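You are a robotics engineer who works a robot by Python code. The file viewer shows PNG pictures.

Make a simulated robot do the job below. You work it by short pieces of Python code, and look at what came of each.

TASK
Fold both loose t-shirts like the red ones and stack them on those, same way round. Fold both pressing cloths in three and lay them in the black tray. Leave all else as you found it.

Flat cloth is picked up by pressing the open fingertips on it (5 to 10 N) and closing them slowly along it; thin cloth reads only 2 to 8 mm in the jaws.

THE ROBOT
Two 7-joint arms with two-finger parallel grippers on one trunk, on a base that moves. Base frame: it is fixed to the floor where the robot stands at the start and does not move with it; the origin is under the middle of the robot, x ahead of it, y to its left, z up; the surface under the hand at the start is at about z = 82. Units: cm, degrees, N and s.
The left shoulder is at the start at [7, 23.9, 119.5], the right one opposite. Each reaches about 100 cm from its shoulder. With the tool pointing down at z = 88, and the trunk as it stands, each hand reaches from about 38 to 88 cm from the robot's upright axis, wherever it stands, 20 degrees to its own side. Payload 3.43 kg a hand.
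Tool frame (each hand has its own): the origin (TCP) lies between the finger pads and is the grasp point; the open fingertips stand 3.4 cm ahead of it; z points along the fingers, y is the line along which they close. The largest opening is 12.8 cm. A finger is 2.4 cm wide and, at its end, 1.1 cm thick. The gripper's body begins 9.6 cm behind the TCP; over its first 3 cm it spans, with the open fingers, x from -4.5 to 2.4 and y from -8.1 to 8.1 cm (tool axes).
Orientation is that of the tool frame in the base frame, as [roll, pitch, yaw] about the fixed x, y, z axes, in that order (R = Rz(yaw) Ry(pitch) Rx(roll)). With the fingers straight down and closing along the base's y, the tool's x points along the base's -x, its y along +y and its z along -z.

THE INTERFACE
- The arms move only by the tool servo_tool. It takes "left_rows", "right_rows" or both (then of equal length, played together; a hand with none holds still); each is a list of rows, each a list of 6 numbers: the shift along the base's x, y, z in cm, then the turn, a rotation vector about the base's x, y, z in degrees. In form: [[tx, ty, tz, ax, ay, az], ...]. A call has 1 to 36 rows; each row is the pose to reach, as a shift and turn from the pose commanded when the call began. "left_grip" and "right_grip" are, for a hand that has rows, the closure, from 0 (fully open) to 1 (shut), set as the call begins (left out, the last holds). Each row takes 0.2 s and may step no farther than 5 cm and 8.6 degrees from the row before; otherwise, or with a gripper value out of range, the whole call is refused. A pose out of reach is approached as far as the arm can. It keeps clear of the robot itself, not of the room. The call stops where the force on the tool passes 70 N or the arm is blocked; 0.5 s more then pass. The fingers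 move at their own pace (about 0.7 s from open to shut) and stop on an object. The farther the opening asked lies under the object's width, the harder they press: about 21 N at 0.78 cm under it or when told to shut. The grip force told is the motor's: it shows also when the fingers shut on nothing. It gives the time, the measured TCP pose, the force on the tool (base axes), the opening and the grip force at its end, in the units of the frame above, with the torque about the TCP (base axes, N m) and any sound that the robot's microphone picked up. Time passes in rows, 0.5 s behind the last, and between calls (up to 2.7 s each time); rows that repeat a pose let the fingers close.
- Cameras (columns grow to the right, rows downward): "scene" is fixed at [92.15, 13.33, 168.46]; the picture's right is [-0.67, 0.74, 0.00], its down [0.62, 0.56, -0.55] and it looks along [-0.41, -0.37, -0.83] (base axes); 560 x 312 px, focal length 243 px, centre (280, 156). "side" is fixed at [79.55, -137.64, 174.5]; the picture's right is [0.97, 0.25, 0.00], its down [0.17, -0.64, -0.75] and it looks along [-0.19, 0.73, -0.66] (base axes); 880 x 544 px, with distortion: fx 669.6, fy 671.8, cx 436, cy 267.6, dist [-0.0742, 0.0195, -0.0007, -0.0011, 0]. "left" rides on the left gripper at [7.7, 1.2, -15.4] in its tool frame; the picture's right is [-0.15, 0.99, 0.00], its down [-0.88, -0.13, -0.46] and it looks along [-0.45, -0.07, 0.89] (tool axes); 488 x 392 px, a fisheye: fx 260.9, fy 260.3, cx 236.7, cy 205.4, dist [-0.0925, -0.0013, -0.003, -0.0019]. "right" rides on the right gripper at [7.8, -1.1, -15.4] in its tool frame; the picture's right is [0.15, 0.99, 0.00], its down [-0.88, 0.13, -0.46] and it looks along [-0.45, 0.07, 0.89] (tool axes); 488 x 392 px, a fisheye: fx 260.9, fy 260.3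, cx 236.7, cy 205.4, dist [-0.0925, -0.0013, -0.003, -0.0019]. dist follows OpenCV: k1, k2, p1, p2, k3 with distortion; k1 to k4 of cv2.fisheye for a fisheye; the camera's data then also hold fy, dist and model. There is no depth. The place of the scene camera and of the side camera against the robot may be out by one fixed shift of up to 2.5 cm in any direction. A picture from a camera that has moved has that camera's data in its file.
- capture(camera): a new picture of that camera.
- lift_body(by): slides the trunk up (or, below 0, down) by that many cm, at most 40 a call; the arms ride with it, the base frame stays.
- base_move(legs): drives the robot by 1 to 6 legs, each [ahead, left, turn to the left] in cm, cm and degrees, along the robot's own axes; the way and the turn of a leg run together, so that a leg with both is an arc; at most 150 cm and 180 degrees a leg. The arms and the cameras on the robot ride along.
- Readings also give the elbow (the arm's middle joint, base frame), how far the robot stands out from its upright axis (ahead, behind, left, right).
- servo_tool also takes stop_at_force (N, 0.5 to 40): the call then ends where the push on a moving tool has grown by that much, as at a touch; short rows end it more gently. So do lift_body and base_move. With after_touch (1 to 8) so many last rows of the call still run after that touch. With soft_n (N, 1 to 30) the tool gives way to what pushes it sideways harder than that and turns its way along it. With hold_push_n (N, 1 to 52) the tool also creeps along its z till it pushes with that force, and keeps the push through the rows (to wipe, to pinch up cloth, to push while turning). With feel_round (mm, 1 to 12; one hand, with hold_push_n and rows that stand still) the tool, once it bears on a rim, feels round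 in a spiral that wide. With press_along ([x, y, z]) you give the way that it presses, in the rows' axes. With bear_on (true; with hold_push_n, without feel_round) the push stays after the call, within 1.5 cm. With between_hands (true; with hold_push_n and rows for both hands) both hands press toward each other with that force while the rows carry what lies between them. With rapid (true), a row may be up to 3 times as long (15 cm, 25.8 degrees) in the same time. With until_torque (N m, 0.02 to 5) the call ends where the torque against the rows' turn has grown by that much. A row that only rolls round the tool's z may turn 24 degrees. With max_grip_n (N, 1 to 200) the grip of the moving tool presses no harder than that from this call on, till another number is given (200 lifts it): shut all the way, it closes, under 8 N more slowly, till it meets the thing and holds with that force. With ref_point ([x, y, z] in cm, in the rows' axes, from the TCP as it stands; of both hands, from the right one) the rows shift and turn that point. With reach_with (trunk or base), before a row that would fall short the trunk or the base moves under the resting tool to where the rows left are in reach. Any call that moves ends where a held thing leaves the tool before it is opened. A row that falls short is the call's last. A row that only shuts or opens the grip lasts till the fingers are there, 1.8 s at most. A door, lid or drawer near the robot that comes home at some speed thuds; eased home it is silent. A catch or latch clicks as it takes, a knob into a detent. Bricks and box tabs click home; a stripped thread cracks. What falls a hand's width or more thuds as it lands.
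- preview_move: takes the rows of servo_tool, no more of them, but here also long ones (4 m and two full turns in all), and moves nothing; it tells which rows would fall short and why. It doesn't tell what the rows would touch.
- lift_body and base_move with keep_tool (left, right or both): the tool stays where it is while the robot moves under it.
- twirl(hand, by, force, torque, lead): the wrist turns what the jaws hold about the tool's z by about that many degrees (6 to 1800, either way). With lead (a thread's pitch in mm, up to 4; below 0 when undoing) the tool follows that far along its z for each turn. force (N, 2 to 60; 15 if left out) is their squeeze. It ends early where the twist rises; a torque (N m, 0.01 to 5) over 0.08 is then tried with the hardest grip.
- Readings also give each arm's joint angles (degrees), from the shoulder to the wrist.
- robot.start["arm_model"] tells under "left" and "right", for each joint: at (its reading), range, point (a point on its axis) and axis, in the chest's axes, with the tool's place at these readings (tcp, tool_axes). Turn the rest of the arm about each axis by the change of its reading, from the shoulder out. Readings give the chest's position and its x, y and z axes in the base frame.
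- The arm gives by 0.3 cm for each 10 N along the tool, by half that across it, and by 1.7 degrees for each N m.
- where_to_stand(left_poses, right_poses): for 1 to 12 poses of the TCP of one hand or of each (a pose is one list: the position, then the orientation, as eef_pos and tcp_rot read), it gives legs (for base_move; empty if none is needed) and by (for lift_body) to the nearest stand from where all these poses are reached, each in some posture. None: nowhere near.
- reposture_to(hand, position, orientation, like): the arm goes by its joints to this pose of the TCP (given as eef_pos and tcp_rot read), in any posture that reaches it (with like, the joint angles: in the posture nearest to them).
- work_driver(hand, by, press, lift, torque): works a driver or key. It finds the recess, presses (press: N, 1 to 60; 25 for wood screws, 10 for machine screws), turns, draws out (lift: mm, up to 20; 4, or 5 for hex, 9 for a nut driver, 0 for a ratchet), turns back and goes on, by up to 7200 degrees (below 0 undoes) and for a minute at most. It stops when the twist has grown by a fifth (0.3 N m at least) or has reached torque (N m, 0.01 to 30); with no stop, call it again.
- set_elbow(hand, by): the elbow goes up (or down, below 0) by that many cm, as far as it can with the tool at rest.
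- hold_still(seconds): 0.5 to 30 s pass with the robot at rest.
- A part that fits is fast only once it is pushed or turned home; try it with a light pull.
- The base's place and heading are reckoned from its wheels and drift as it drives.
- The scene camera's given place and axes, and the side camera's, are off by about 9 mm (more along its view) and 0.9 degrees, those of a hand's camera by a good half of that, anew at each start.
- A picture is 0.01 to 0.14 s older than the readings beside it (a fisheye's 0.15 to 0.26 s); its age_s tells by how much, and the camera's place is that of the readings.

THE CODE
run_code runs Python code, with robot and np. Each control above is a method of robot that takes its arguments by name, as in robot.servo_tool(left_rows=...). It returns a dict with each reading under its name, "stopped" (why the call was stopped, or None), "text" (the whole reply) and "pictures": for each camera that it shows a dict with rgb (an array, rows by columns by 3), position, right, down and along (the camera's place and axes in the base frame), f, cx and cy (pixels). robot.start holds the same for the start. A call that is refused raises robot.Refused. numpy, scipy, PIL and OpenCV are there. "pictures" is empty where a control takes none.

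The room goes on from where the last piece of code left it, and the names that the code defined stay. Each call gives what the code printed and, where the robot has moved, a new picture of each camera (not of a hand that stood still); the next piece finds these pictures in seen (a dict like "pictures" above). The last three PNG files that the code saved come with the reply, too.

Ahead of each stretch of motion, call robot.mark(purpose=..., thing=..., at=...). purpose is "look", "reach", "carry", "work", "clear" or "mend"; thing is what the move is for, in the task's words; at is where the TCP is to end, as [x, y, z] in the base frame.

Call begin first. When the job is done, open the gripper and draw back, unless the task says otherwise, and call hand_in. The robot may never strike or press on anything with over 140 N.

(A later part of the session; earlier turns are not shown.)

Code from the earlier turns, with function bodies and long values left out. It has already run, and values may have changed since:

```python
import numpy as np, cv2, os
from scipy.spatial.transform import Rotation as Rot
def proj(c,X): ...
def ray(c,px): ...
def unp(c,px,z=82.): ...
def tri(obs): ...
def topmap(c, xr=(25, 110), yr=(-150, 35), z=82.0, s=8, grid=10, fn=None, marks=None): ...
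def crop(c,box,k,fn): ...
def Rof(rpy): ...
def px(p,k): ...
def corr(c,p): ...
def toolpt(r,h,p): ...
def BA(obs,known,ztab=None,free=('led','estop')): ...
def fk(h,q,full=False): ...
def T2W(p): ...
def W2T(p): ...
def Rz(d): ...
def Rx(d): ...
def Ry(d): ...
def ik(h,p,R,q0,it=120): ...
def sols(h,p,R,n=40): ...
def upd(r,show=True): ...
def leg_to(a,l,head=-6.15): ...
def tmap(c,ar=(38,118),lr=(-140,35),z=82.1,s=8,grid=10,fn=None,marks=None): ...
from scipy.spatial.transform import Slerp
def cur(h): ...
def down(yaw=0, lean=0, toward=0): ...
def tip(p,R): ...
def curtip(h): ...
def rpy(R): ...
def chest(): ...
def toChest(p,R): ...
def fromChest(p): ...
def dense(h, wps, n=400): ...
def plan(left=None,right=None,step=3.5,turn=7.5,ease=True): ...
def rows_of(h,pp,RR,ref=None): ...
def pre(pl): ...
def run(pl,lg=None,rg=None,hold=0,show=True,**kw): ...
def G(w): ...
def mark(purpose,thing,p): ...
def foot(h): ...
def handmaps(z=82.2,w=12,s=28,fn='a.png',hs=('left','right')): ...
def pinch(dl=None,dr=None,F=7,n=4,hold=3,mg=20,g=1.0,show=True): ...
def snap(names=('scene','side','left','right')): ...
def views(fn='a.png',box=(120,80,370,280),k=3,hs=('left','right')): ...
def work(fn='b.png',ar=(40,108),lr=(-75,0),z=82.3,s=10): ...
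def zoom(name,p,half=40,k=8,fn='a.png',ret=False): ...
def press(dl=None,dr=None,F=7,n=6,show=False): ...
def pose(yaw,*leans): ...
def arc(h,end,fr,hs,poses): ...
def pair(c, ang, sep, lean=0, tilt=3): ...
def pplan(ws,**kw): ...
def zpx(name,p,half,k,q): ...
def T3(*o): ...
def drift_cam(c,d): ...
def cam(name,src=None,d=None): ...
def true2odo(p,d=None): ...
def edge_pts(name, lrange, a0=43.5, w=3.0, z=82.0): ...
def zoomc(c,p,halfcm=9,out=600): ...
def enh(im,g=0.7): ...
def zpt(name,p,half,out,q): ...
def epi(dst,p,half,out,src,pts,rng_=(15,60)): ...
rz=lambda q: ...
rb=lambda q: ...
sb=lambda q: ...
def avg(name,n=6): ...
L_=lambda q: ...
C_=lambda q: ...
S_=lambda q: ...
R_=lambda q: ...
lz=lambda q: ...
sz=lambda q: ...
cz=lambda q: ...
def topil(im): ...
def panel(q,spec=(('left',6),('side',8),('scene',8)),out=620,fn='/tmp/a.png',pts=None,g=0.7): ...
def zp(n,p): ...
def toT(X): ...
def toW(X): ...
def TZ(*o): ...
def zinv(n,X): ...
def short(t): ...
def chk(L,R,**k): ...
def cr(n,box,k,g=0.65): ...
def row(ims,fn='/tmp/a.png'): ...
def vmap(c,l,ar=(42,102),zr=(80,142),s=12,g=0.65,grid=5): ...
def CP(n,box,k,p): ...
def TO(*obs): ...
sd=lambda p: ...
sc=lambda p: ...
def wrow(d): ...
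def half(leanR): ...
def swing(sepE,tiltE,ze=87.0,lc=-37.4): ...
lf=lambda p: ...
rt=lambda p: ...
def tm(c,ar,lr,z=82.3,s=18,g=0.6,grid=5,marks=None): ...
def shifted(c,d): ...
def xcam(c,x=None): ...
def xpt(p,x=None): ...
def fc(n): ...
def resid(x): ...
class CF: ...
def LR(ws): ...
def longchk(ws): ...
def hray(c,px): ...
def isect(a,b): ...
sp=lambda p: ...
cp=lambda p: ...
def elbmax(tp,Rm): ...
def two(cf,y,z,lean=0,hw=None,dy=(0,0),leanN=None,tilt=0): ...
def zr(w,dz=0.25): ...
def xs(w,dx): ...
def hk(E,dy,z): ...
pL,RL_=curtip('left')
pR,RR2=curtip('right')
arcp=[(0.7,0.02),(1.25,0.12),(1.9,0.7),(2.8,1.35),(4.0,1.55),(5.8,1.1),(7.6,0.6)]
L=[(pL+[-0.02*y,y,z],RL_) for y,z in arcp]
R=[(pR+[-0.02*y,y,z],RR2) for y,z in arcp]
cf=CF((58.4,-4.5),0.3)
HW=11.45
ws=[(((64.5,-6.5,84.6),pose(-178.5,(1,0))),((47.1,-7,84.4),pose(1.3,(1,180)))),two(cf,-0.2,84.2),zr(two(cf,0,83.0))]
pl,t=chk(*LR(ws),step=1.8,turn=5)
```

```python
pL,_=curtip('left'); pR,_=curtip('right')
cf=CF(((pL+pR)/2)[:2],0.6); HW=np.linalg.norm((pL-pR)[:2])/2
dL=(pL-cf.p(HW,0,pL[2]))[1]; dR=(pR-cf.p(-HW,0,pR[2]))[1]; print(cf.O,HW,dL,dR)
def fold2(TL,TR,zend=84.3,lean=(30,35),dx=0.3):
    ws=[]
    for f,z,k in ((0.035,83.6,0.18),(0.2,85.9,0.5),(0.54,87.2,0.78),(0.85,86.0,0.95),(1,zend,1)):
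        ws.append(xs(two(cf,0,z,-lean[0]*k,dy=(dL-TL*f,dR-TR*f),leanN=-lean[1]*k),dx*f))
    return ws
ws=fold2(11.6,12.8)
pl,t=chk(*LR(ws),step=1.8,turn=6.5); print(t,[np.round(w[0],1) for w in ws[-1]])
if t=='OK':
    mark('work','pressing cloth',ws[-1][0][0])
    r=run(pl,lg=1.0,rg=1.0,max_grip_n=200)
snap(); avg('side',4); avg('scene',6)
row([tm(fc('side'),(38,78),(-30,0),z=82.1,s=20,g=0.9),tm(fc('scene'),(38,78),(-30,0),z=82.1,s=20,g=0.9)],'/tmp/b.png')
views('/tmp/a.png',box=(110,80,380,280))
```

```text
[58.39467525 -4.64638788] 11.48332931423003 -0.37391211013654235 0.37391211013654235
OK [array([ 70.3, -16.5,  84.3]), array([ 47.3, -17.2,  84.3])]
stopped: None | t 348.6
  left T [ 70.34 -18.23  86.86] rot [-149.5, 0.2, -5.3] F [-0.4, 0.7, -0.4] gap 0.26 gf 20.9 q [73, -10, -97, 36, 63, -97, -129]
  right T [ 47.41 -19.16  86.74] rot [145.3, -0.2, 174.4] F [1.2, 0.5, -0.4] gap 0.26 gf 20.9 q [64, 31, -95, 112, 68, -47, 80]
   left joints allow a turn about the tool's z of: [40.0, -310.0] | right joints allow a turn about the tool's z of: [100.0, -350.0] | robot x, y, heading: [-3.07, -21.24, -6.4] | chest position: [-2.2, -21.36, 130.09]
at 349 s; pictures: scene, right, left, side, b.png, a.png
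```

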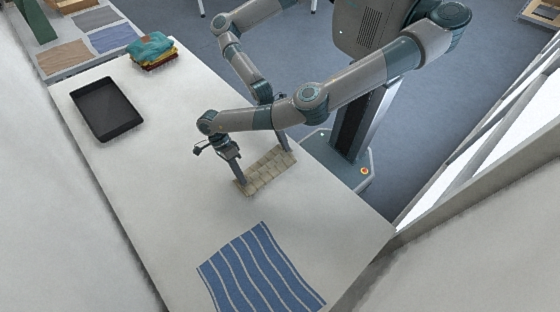

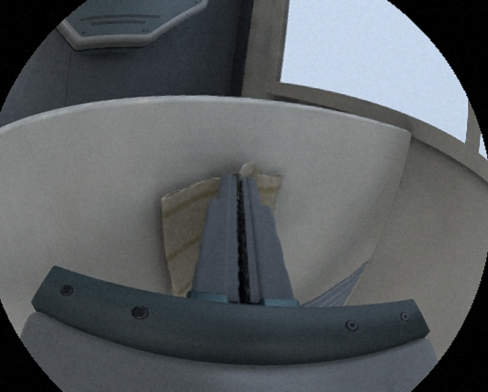

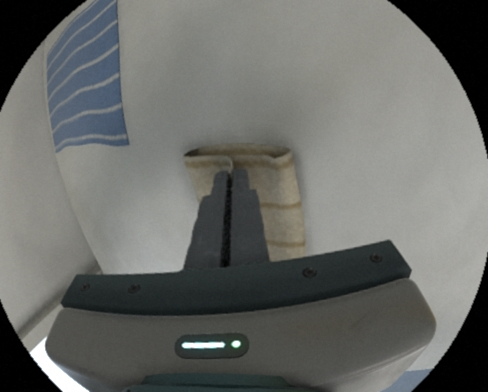

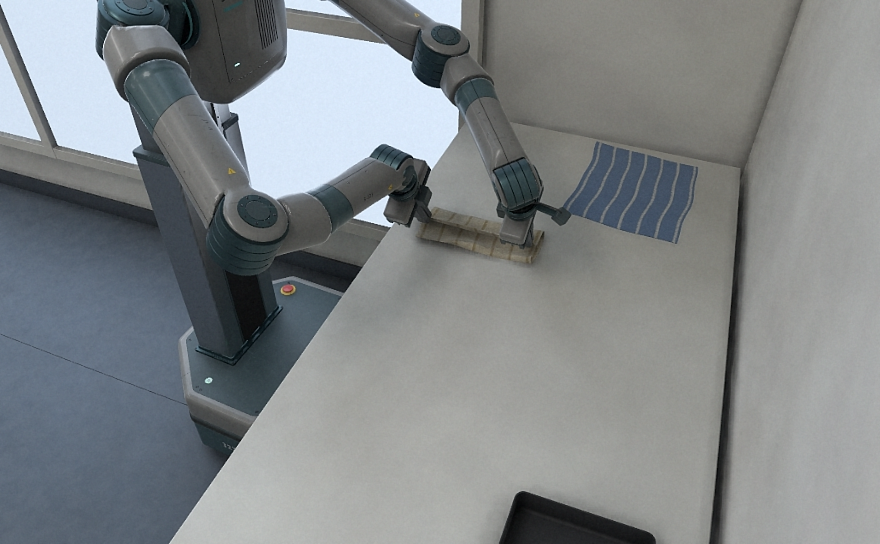

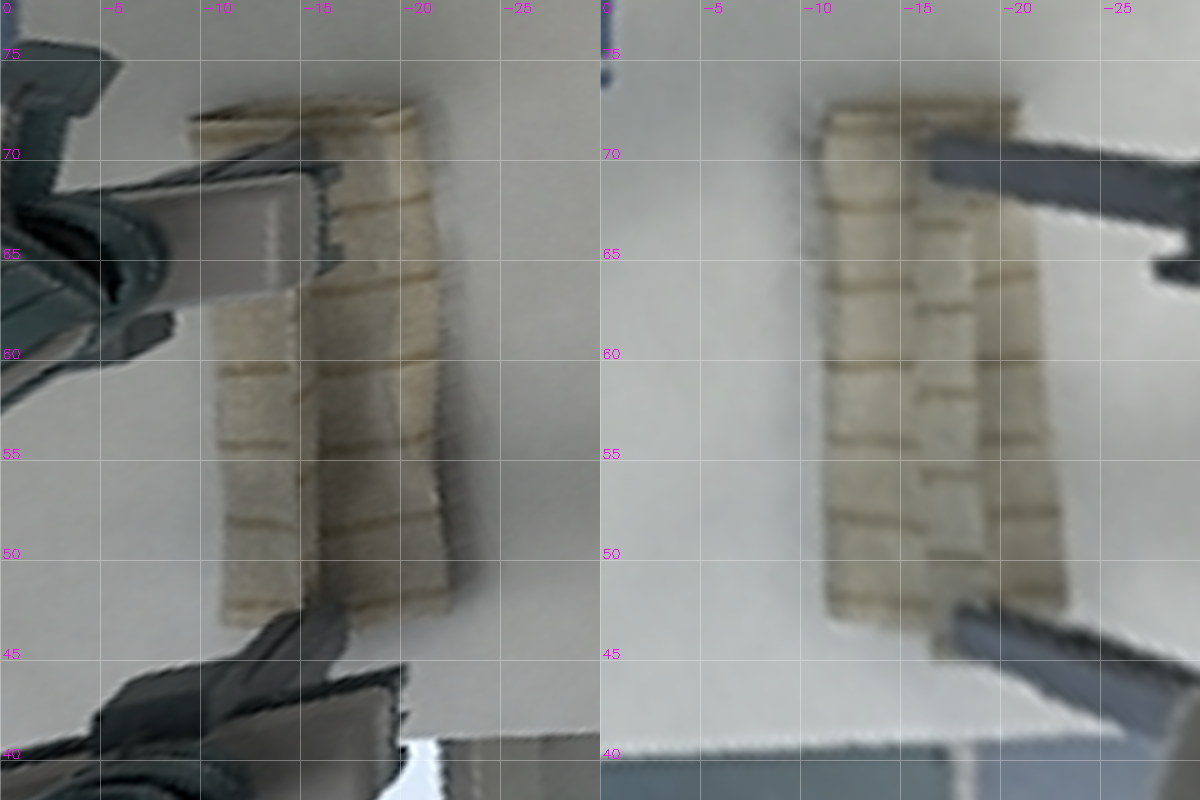

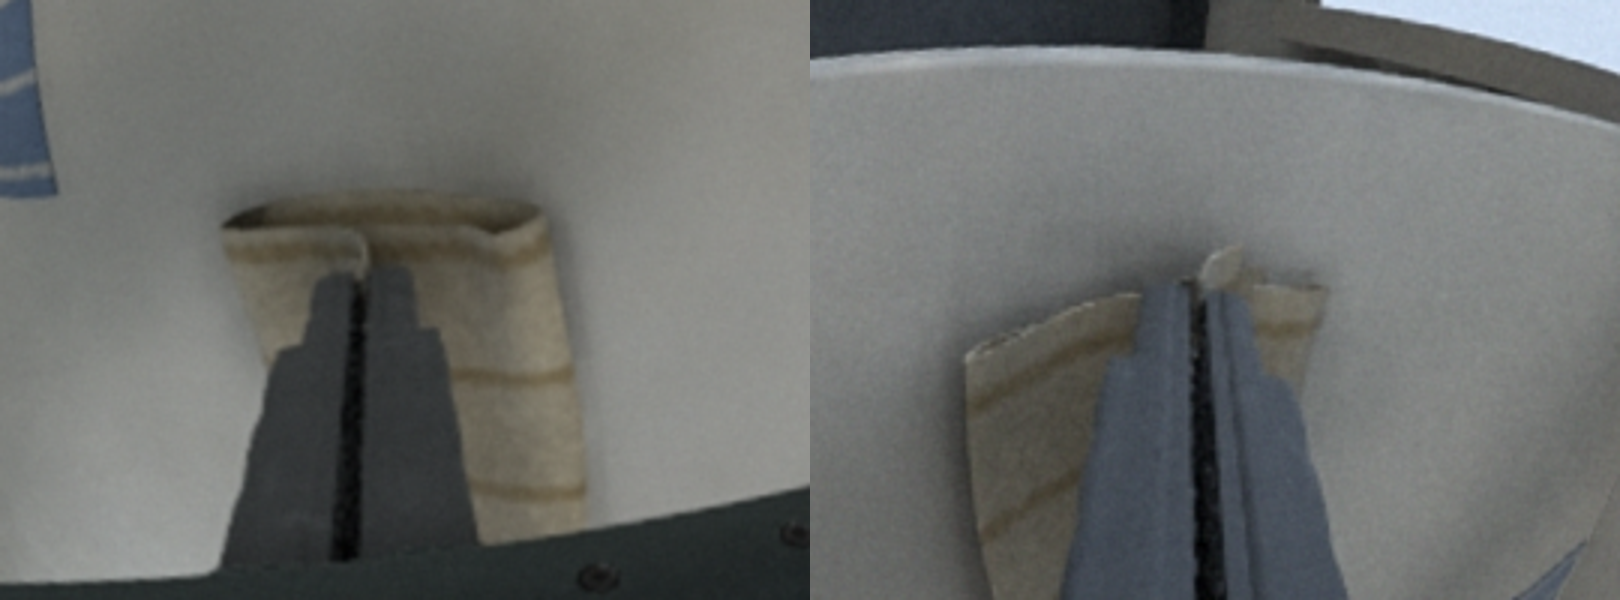

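```python
snap()
print(curtip('left'), curtip('right'))
import inspect
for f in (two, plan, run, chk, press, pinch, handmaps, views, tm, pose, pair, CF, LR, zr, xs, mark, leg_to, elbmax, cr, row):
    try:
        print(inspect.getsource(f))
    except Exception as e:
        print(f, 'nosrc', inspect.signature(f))
```

```text
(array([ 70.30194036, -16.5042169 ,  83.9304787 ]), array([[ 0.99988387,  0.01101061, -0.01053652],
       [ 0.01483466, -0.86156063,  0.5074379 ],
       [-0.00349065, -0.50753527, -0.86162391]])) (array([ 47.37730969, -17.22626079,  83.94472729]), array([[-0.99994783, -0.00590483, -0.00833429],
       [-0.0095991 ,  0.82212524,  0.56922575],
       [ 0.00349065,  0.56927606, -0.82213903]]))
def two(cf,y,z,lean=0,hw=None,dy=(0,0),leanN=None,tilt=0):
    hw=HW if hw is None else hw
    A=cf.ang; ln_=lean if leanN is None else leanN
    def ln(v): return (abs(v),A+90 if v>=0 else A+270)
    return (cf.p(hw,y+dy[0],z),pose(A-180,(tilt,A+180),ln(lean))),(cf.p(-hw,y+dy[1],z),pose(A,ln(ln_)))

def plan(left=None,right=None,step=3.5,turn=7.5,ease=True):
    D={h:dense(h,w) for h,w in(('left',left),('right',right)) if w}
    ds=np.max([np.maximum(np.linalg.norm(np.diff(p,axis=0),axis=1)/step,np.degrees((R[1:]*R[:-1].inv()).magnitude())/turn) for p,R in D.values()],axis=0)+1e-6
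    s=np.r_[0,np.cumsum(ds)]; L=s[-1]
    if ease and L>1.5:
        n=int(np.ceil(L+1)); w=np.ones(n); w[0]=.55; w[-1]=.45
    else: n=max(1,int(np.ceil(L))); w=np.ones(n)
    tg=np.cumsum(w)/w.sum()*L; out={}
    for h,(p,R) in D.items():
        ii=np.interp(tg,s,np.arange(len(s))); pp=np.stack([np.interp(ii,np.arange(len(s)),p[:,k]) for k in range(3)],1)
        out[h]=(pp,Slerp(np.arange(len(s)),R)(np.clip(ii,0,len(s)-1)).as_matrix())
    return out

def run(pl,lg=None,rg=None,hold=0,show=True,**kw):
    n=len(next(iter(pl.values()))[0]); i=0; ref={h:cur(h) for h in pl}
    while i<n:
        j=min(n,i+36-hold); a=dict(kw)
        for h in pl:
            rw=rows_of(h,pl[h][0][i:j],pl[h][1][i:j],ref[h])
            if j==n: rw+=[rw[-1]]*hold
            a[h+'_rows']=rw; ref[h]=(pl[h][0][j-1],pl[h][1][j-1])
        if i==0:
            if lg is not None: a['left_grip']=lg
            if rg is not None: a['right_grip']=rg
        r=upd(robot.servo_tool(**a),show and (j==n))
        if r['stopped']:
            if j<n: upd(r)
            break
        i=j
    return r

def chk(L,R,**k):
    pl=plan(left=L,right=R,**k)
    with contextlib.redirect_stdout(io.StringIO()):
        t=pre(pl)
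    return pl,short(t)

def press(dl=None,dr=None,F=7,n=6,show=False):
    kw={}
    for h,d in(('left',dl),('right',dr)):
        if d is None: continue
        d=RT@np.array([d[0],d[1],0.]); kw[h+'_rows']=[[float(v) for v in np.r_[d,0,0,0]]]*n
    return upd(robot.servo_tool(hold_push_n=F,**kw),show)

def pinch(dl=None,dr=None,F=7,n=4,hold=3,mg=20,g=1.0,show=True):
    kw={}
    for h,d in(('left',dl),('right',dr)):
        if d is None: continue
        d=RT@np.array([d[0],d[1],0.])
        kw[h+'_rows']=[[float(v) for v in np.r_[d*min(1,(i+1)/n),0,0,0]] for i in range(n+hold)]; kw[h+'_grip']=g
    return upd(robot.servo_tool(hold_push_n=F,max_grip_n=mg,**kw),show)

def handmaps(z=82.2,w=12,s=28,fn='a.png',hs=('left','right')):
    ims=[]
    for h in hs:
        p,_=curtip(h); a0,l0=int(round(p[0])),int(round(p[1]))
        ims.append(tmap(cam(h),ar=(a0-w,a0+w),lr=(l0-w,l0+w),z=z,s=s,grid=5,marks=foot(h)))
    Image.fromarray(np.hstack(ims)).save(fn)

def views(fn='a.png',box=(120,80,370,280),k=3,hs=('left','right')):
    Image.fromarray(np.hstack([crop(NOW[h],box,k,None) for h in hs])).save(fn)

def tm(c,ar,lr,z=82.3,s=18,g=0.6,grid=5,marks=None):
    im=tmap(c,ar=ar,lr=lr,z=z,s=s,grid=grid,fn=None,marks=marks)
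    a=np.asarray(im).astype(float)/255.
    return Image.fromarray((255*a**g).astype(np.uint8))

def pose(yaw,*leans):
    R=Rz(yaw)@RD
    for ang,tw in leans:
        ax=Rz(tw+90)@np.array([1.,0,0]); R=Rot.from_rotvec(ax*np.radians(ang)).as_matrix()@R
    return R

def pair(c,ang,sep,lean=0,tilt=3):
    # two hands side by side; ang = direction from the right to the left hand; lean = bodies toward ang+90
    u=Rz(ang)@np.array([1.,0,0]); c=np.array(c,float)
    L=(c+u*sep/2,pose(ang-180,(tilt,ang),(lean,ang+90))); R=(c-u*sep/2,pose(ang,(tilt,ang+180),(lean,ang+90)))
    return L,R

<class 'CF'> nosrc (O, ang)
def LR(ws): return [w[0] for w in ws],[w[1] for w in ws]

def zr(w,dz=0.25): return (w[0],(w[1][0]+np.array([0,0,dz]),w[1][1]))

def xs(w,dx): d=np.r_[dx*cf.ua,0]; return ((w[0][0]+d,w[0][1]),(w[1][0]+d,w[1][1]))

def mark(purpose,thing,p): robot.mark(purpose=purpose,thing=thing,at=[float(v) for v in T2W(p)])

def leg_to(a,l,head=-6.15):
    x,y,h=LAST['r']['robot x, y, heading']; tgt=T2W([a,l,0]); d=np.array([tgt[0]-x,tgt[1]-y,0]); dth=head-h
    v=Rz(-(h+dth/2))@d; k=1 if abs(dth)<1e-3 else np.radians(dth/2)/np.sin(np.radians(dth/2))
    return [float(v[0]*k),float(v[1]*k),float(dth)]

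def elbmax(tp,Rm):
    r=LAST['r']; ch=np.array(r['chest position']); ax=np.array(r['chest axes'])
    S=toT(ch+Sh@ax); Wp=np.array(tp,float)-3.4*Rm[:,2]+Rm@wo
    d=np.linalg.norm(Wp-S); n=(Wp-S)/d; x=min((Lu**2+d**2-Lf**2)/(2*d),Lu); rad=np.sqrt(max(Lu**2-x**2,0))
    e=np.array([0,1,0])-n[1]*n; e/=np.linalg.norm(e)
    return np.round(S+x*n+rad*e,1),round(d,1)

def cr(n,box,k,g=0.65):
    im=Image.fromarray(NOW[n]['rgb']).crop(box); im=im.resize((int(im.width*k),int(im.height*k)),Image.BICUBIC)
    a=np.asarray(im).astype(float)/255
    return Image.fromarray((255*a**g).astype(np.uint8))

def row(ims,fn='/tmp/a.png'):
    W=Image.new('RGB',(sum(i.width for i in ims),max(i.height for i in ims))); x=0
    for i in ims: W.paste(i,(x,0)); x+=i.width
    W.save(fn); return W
at 349 s; pictures: none, as the robot has not moved
```

```python
views('/tmp/a.png',box=(60,40,420,340),k=2)
row([tm(fc('side'),(38,82),(-34,6),z=82.5,s=18),tm(fc('scene'),(38,82),(-34,6),z=82.5,s=18)],'/tmp/b.png')
row([cr('side',(0,0,880,544),1.2,0.8),cr('scene',(0,0,560,312),1.5,0.8)],'/tmp/c.png')
print(cf.O if hasattr(cf,'O') else cf.__dict__, cf.ang, HW)
print(cf.__dict__)
```

```text
[58.39467525 -4.64638788] 0.6 11.48332931423003
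{'O': array([58.39467525, -4.64638788]), 'ang': 0.6, 'ua': array([0.99994517, 0.01047178]), 'ul': array([-0.01047178,  0.99994517])}
at 349 s; pictures: a.png, b.png, c.png
```

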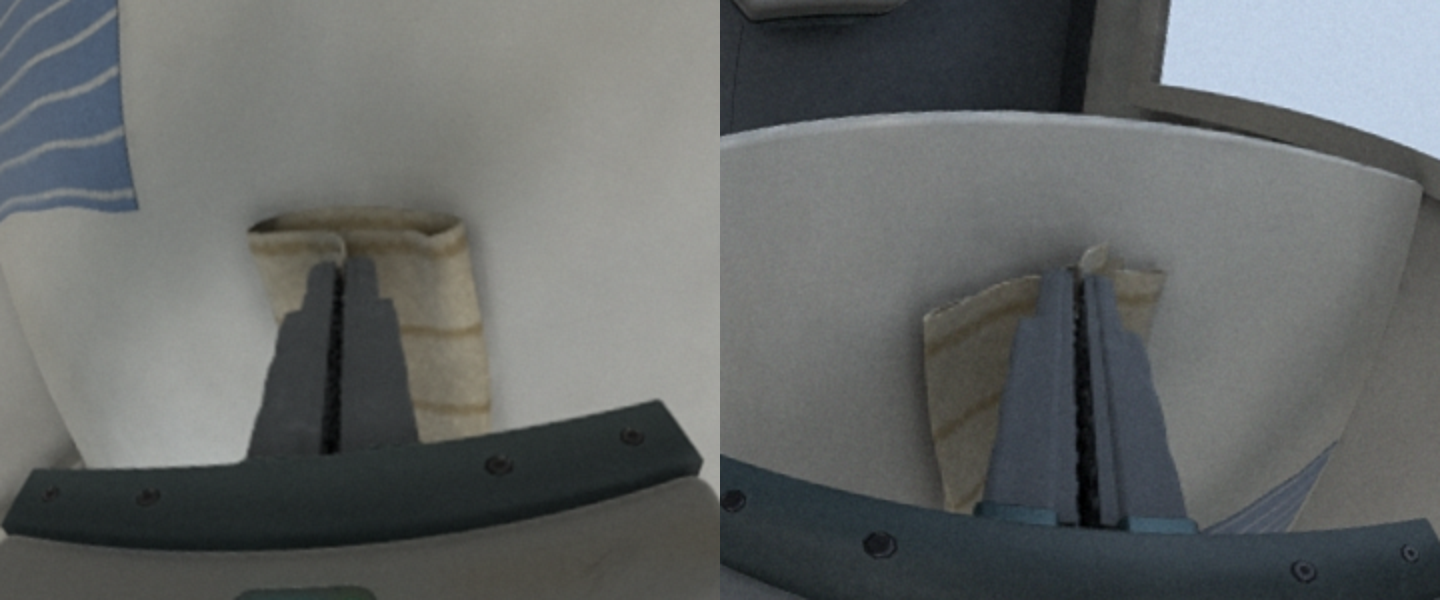

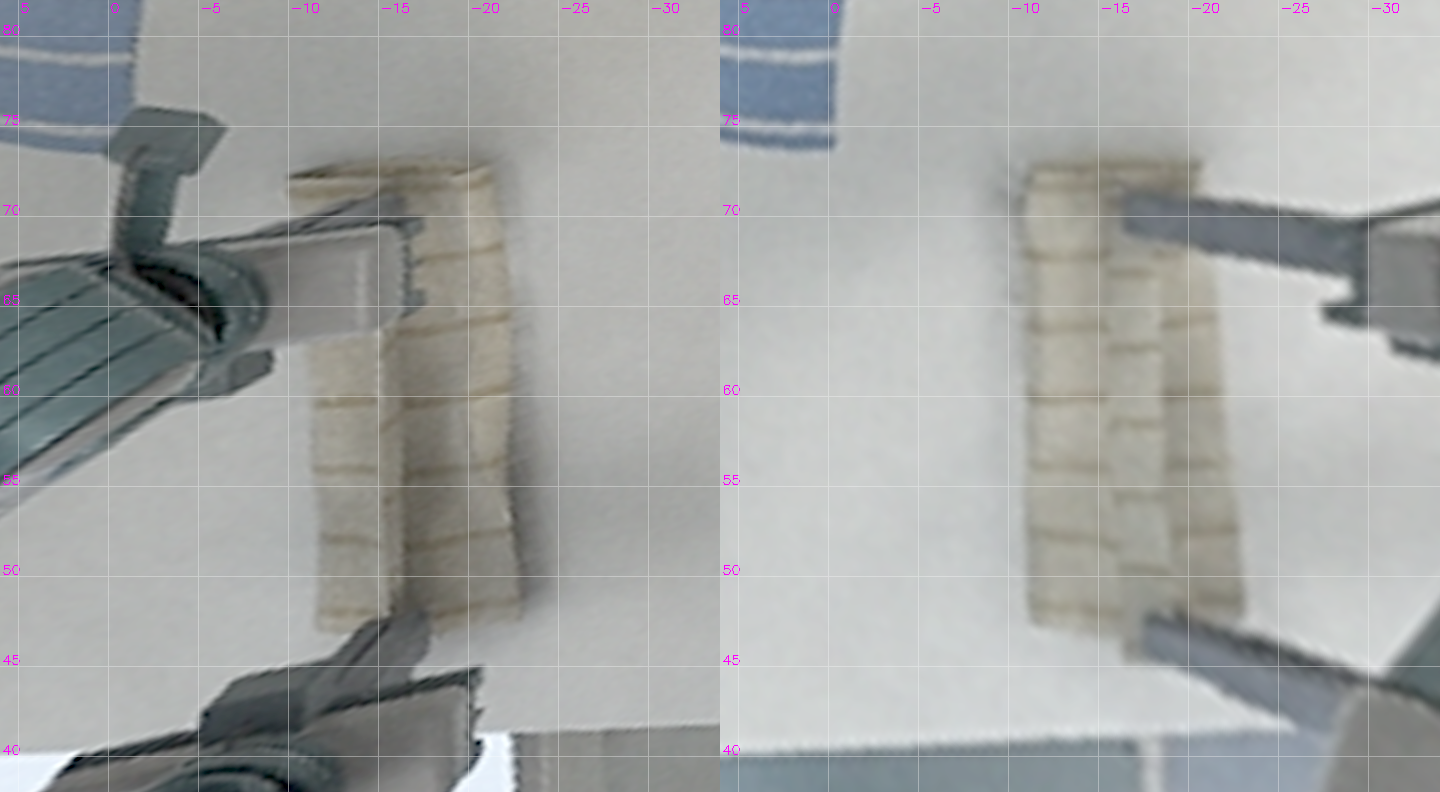

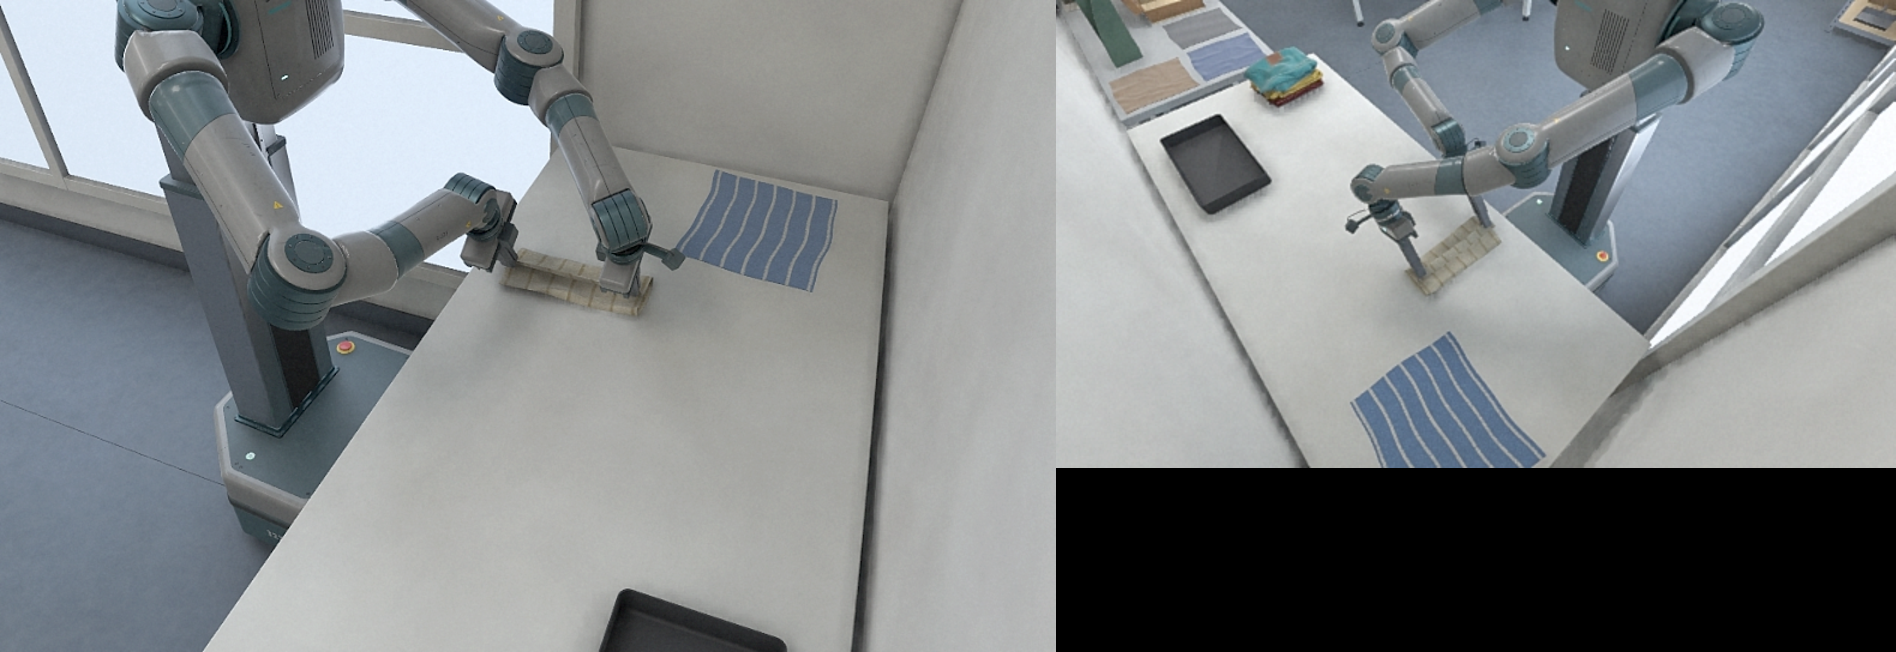

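```python
(pL,RL),(pR,RR)=curtip('left'),curtip('right')
L1=[(pL+np.array([1.1,0,-0.1]),RL)]; R1=[(pR+np.array([1.2,-0.2,0]),RR)]
pl,s=chk(L1,R1,step=0.7); print(s)
mark('work','beige pressing cloth',pL+np.array([1.1,0,3]))
run(pl,show=False)
(pL,RL),(pR,RR)=curtip('left'),curtip('right')
UL=pose(cf.ang-180); UR=pose(cf.ang)
def slerpR(A,B,t): return Slerp([0,1],Rot.from_matrix([A,B]))([t]).as_matrix()[0]
L2=[(pL+np.array([0,0,0.5]),RL),(pL+np.array([0,0.2,1.3]),slerpR(RL,UL,0.4)),(pL+np.array([0,0.2,1.3]),UL)]
R2=[(pR+np.array([0,0,0.6]),RR),(pR+np.array([0,0.2,1.4]),slerpR(RR,UR,0.4)),(pR+np.array([0,0.2,1.4]),UR)]
pl,s=chk(L2,R2,step=0.5,turn=6); print(s,len(pl['left'][0]))
print(elbmax(L2[-1][0],UL))
mark('clear','beige pressing cloth',L2[-1][0]+np.array([0,0,3.4]))
run(pl,lg=G(3.0),rg=G(3.0))
snap()
views('/tmp/a.png',box=(100,60,380,300),k=3)
row([tm(fc('side'),(38,82),(-34,6),z=82.5,s=18),tm(fc('scene'),(38,82),(-34,6),z=82.5,s=18)],'/tmp/b.png')
handmaps(z=82.8,w=10,s=34,fn='/tmp/c.png')
```

```text
OK
OK 9
(array([ 48.1,   7.4, 118.6]), np.float64(69.5))
stopped: None | t 353.4
  left T [ 71.34 -16.16  88.46] rot [-180.0, -0.1, -5.6] F [0.1, -0.1, -0.3] gap 2.95 gf 0.1 q [72, 12, -84, 62, 73, -83, -129]
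  right T [ 48.58 -17.25  88.67] rot [180.0, 0.0, 174.5] F [0.0, 0.3, 0.3] gap 2.95 gf 0.0 q [77, 10, -103, 103, 74, -78, 94]
   left joints allow a turn about the tool's z of: [40.0, -320.0] | right joints allow a turn about the tool's z of: [80.0, -270.0] | robot x, y, heading: [-3.06, -21.24, -6.4] | chest position: [-2.15, -21.18, 130.09]
at 353 s; pictures: scene, right, left, side, a.png, b.png, c.png
```

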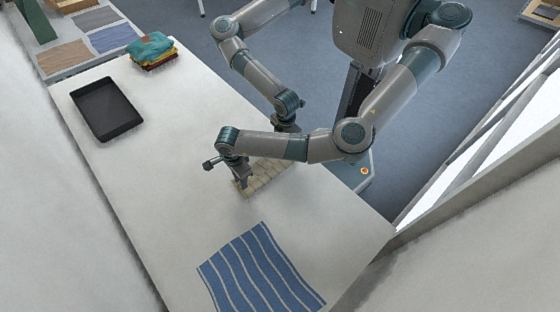

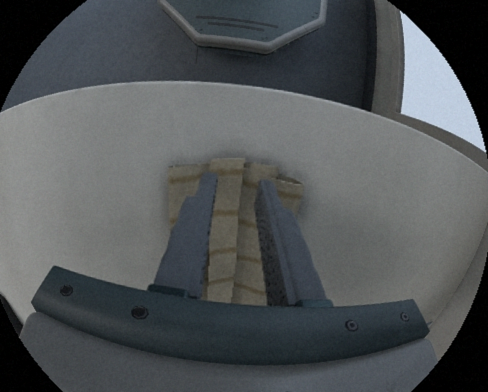

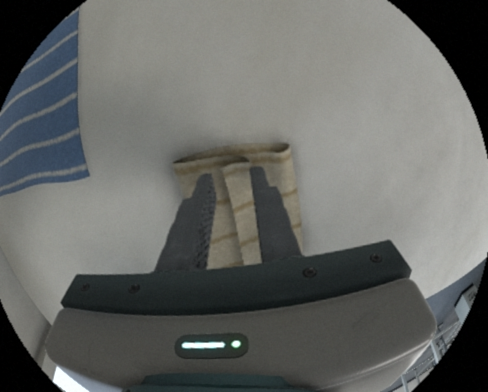

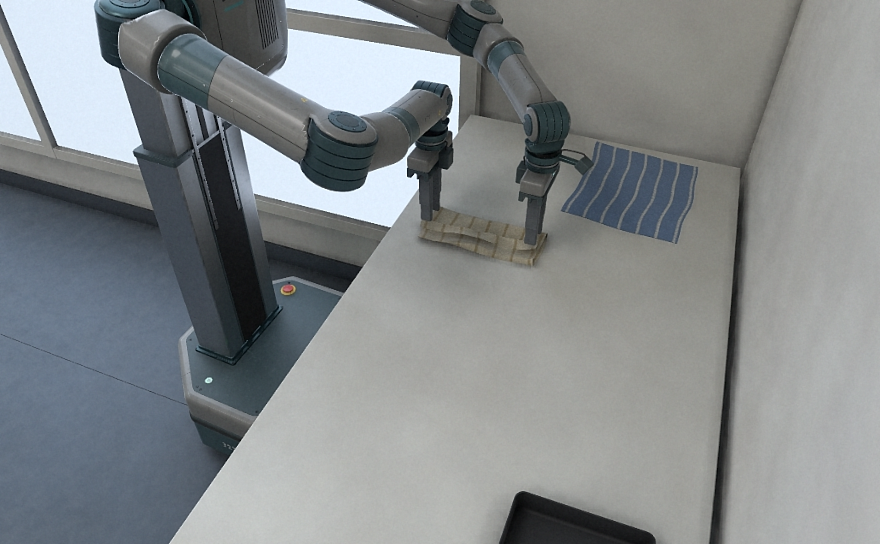

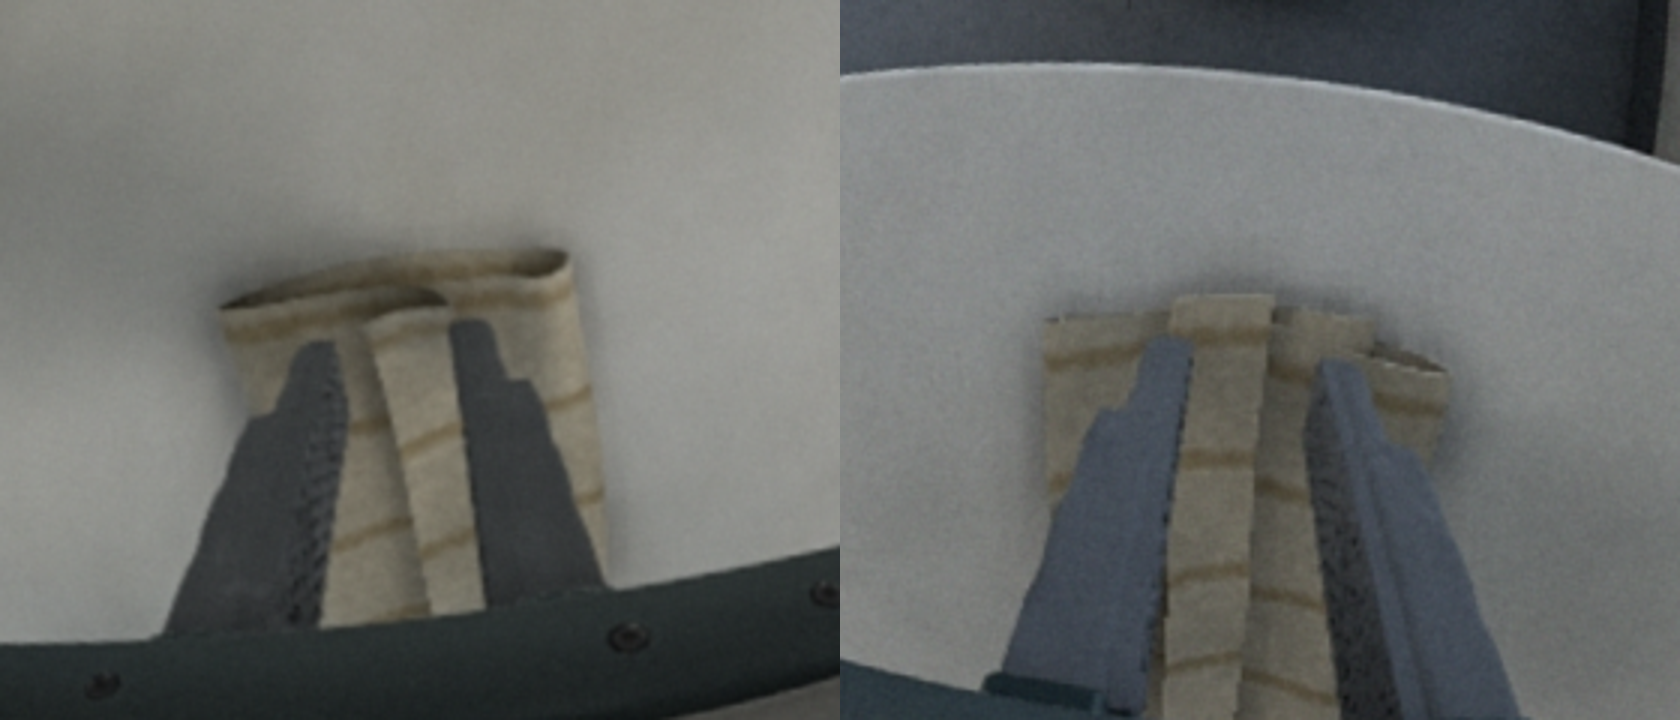

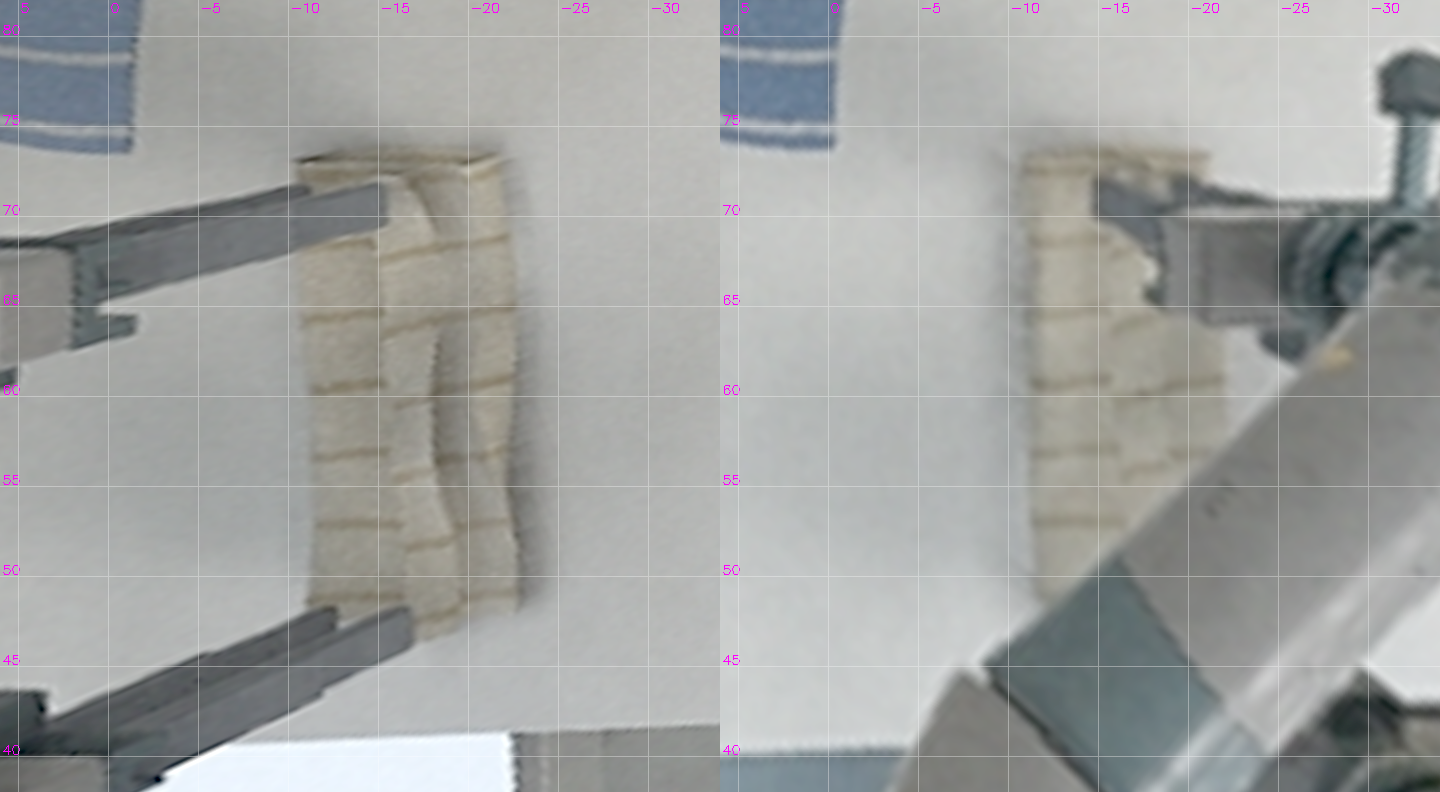

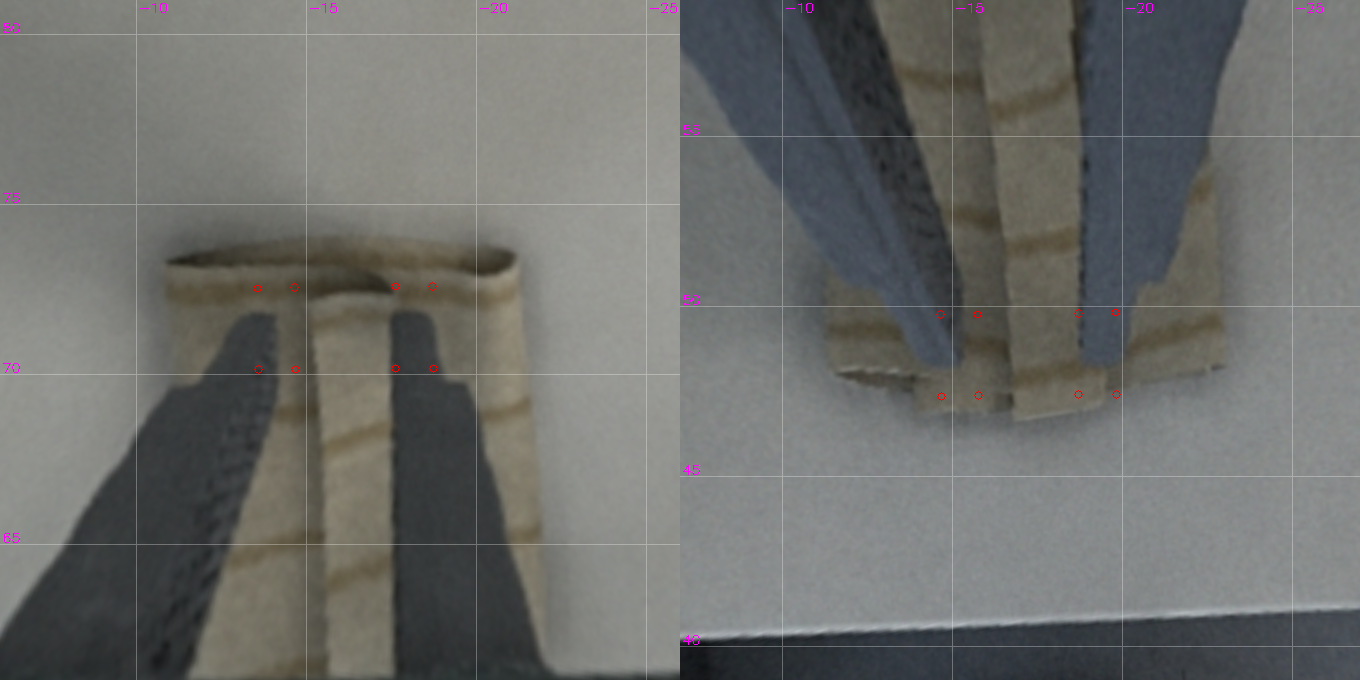

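```python
arcp=[(0.7,0.02),(1.25,0.12),(1.9,0.7),(2.8,1.35),(4.0,1.55),(5.7,1.2)]
def hookws(a,l0,z0,R,sg=-1):
    ws=[(np.array([a,l0,84.9]),R),(np.array([a,l0,z0+0.6]),R),(np.array([a,l0,z0]),R)]
    ws+=[(np.array([a,l0+sg*f,z0+r]),R) for f,r in arcp]
    return ws
Lw=hookws(71.3,-18.3,82.55,UL); Rw=hookws(48.1,-19.7,82.82,UR)
Lw+=[(Lw[-1][0]+np.array([0,0,1.8]),UL)]; Rw+=[(Rw[-1][0]+np.array([0,0,1.8]),UR)]
pl,s=chk(Lw,Rw,step=0.8); print(s,len(pl['left'][0]))
mark('work','beige pressing cloth',Lw[-1][0]+np.array([0,0,3.4]))
r=run(pl,lg=G(7.8),rg=G(7.8),show=False)
print(r['stopped'])
Lh=[(np.array([70.8,-17.4,86.0]),UL)]; Rh=[(np.array([50.0,-18.0,86.2]),UR)]
pl,s=chk(Lh,Rh,step=2.5); print(s)
mark('reach','beige pressing cloth',Lh[-1][0]+np.array([0,0,3.4]))
run(pl,lg=G(3.4),rg=G(3.4))
snap()
views('/tmp/a.png',box=(100,60,380,300),k=3)
row([tm(fc('side'),(38,82),(-34,6),z=82.5,s=18),tm(fc('scene'),(38,82),(-34,6),z=82.5,s=18)],'/tmp/b.png')
handmaps(z=82.8,w=10,s=34,fn='/tmp/c.png')
```

```text
OK 18
None
OK
stopped: None | t 359.6
  left T [ 70.8  -17.33  89.37] rot [180.0, 0.1, -5.6] F [0.2, -0.2, 0.4] gap 3.4 gf 0.0 q [72, 11, -84, 63, 73, -85, -127]
  right T [ 49.97 -17.86  89.63] rot [180.0, -0.2, 174.5] F [0.0, 0.9, -0.8] gap 3.45 gf 0.0 q [78, 11, -102, 102, 76, -79, 92]
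   left joints allow a turn about the tool's z of: [40.0, -320.0] | right joints allow a turn about the tool's z of: [100.0, -260.0] | robot x, y, heading: [-3.07, -21.24, -6.4] | chest position: [-2.15, -21.21, 130.03]
at 360 s; pictures: scene, right, left, side, a.png, b.png, c.png
```

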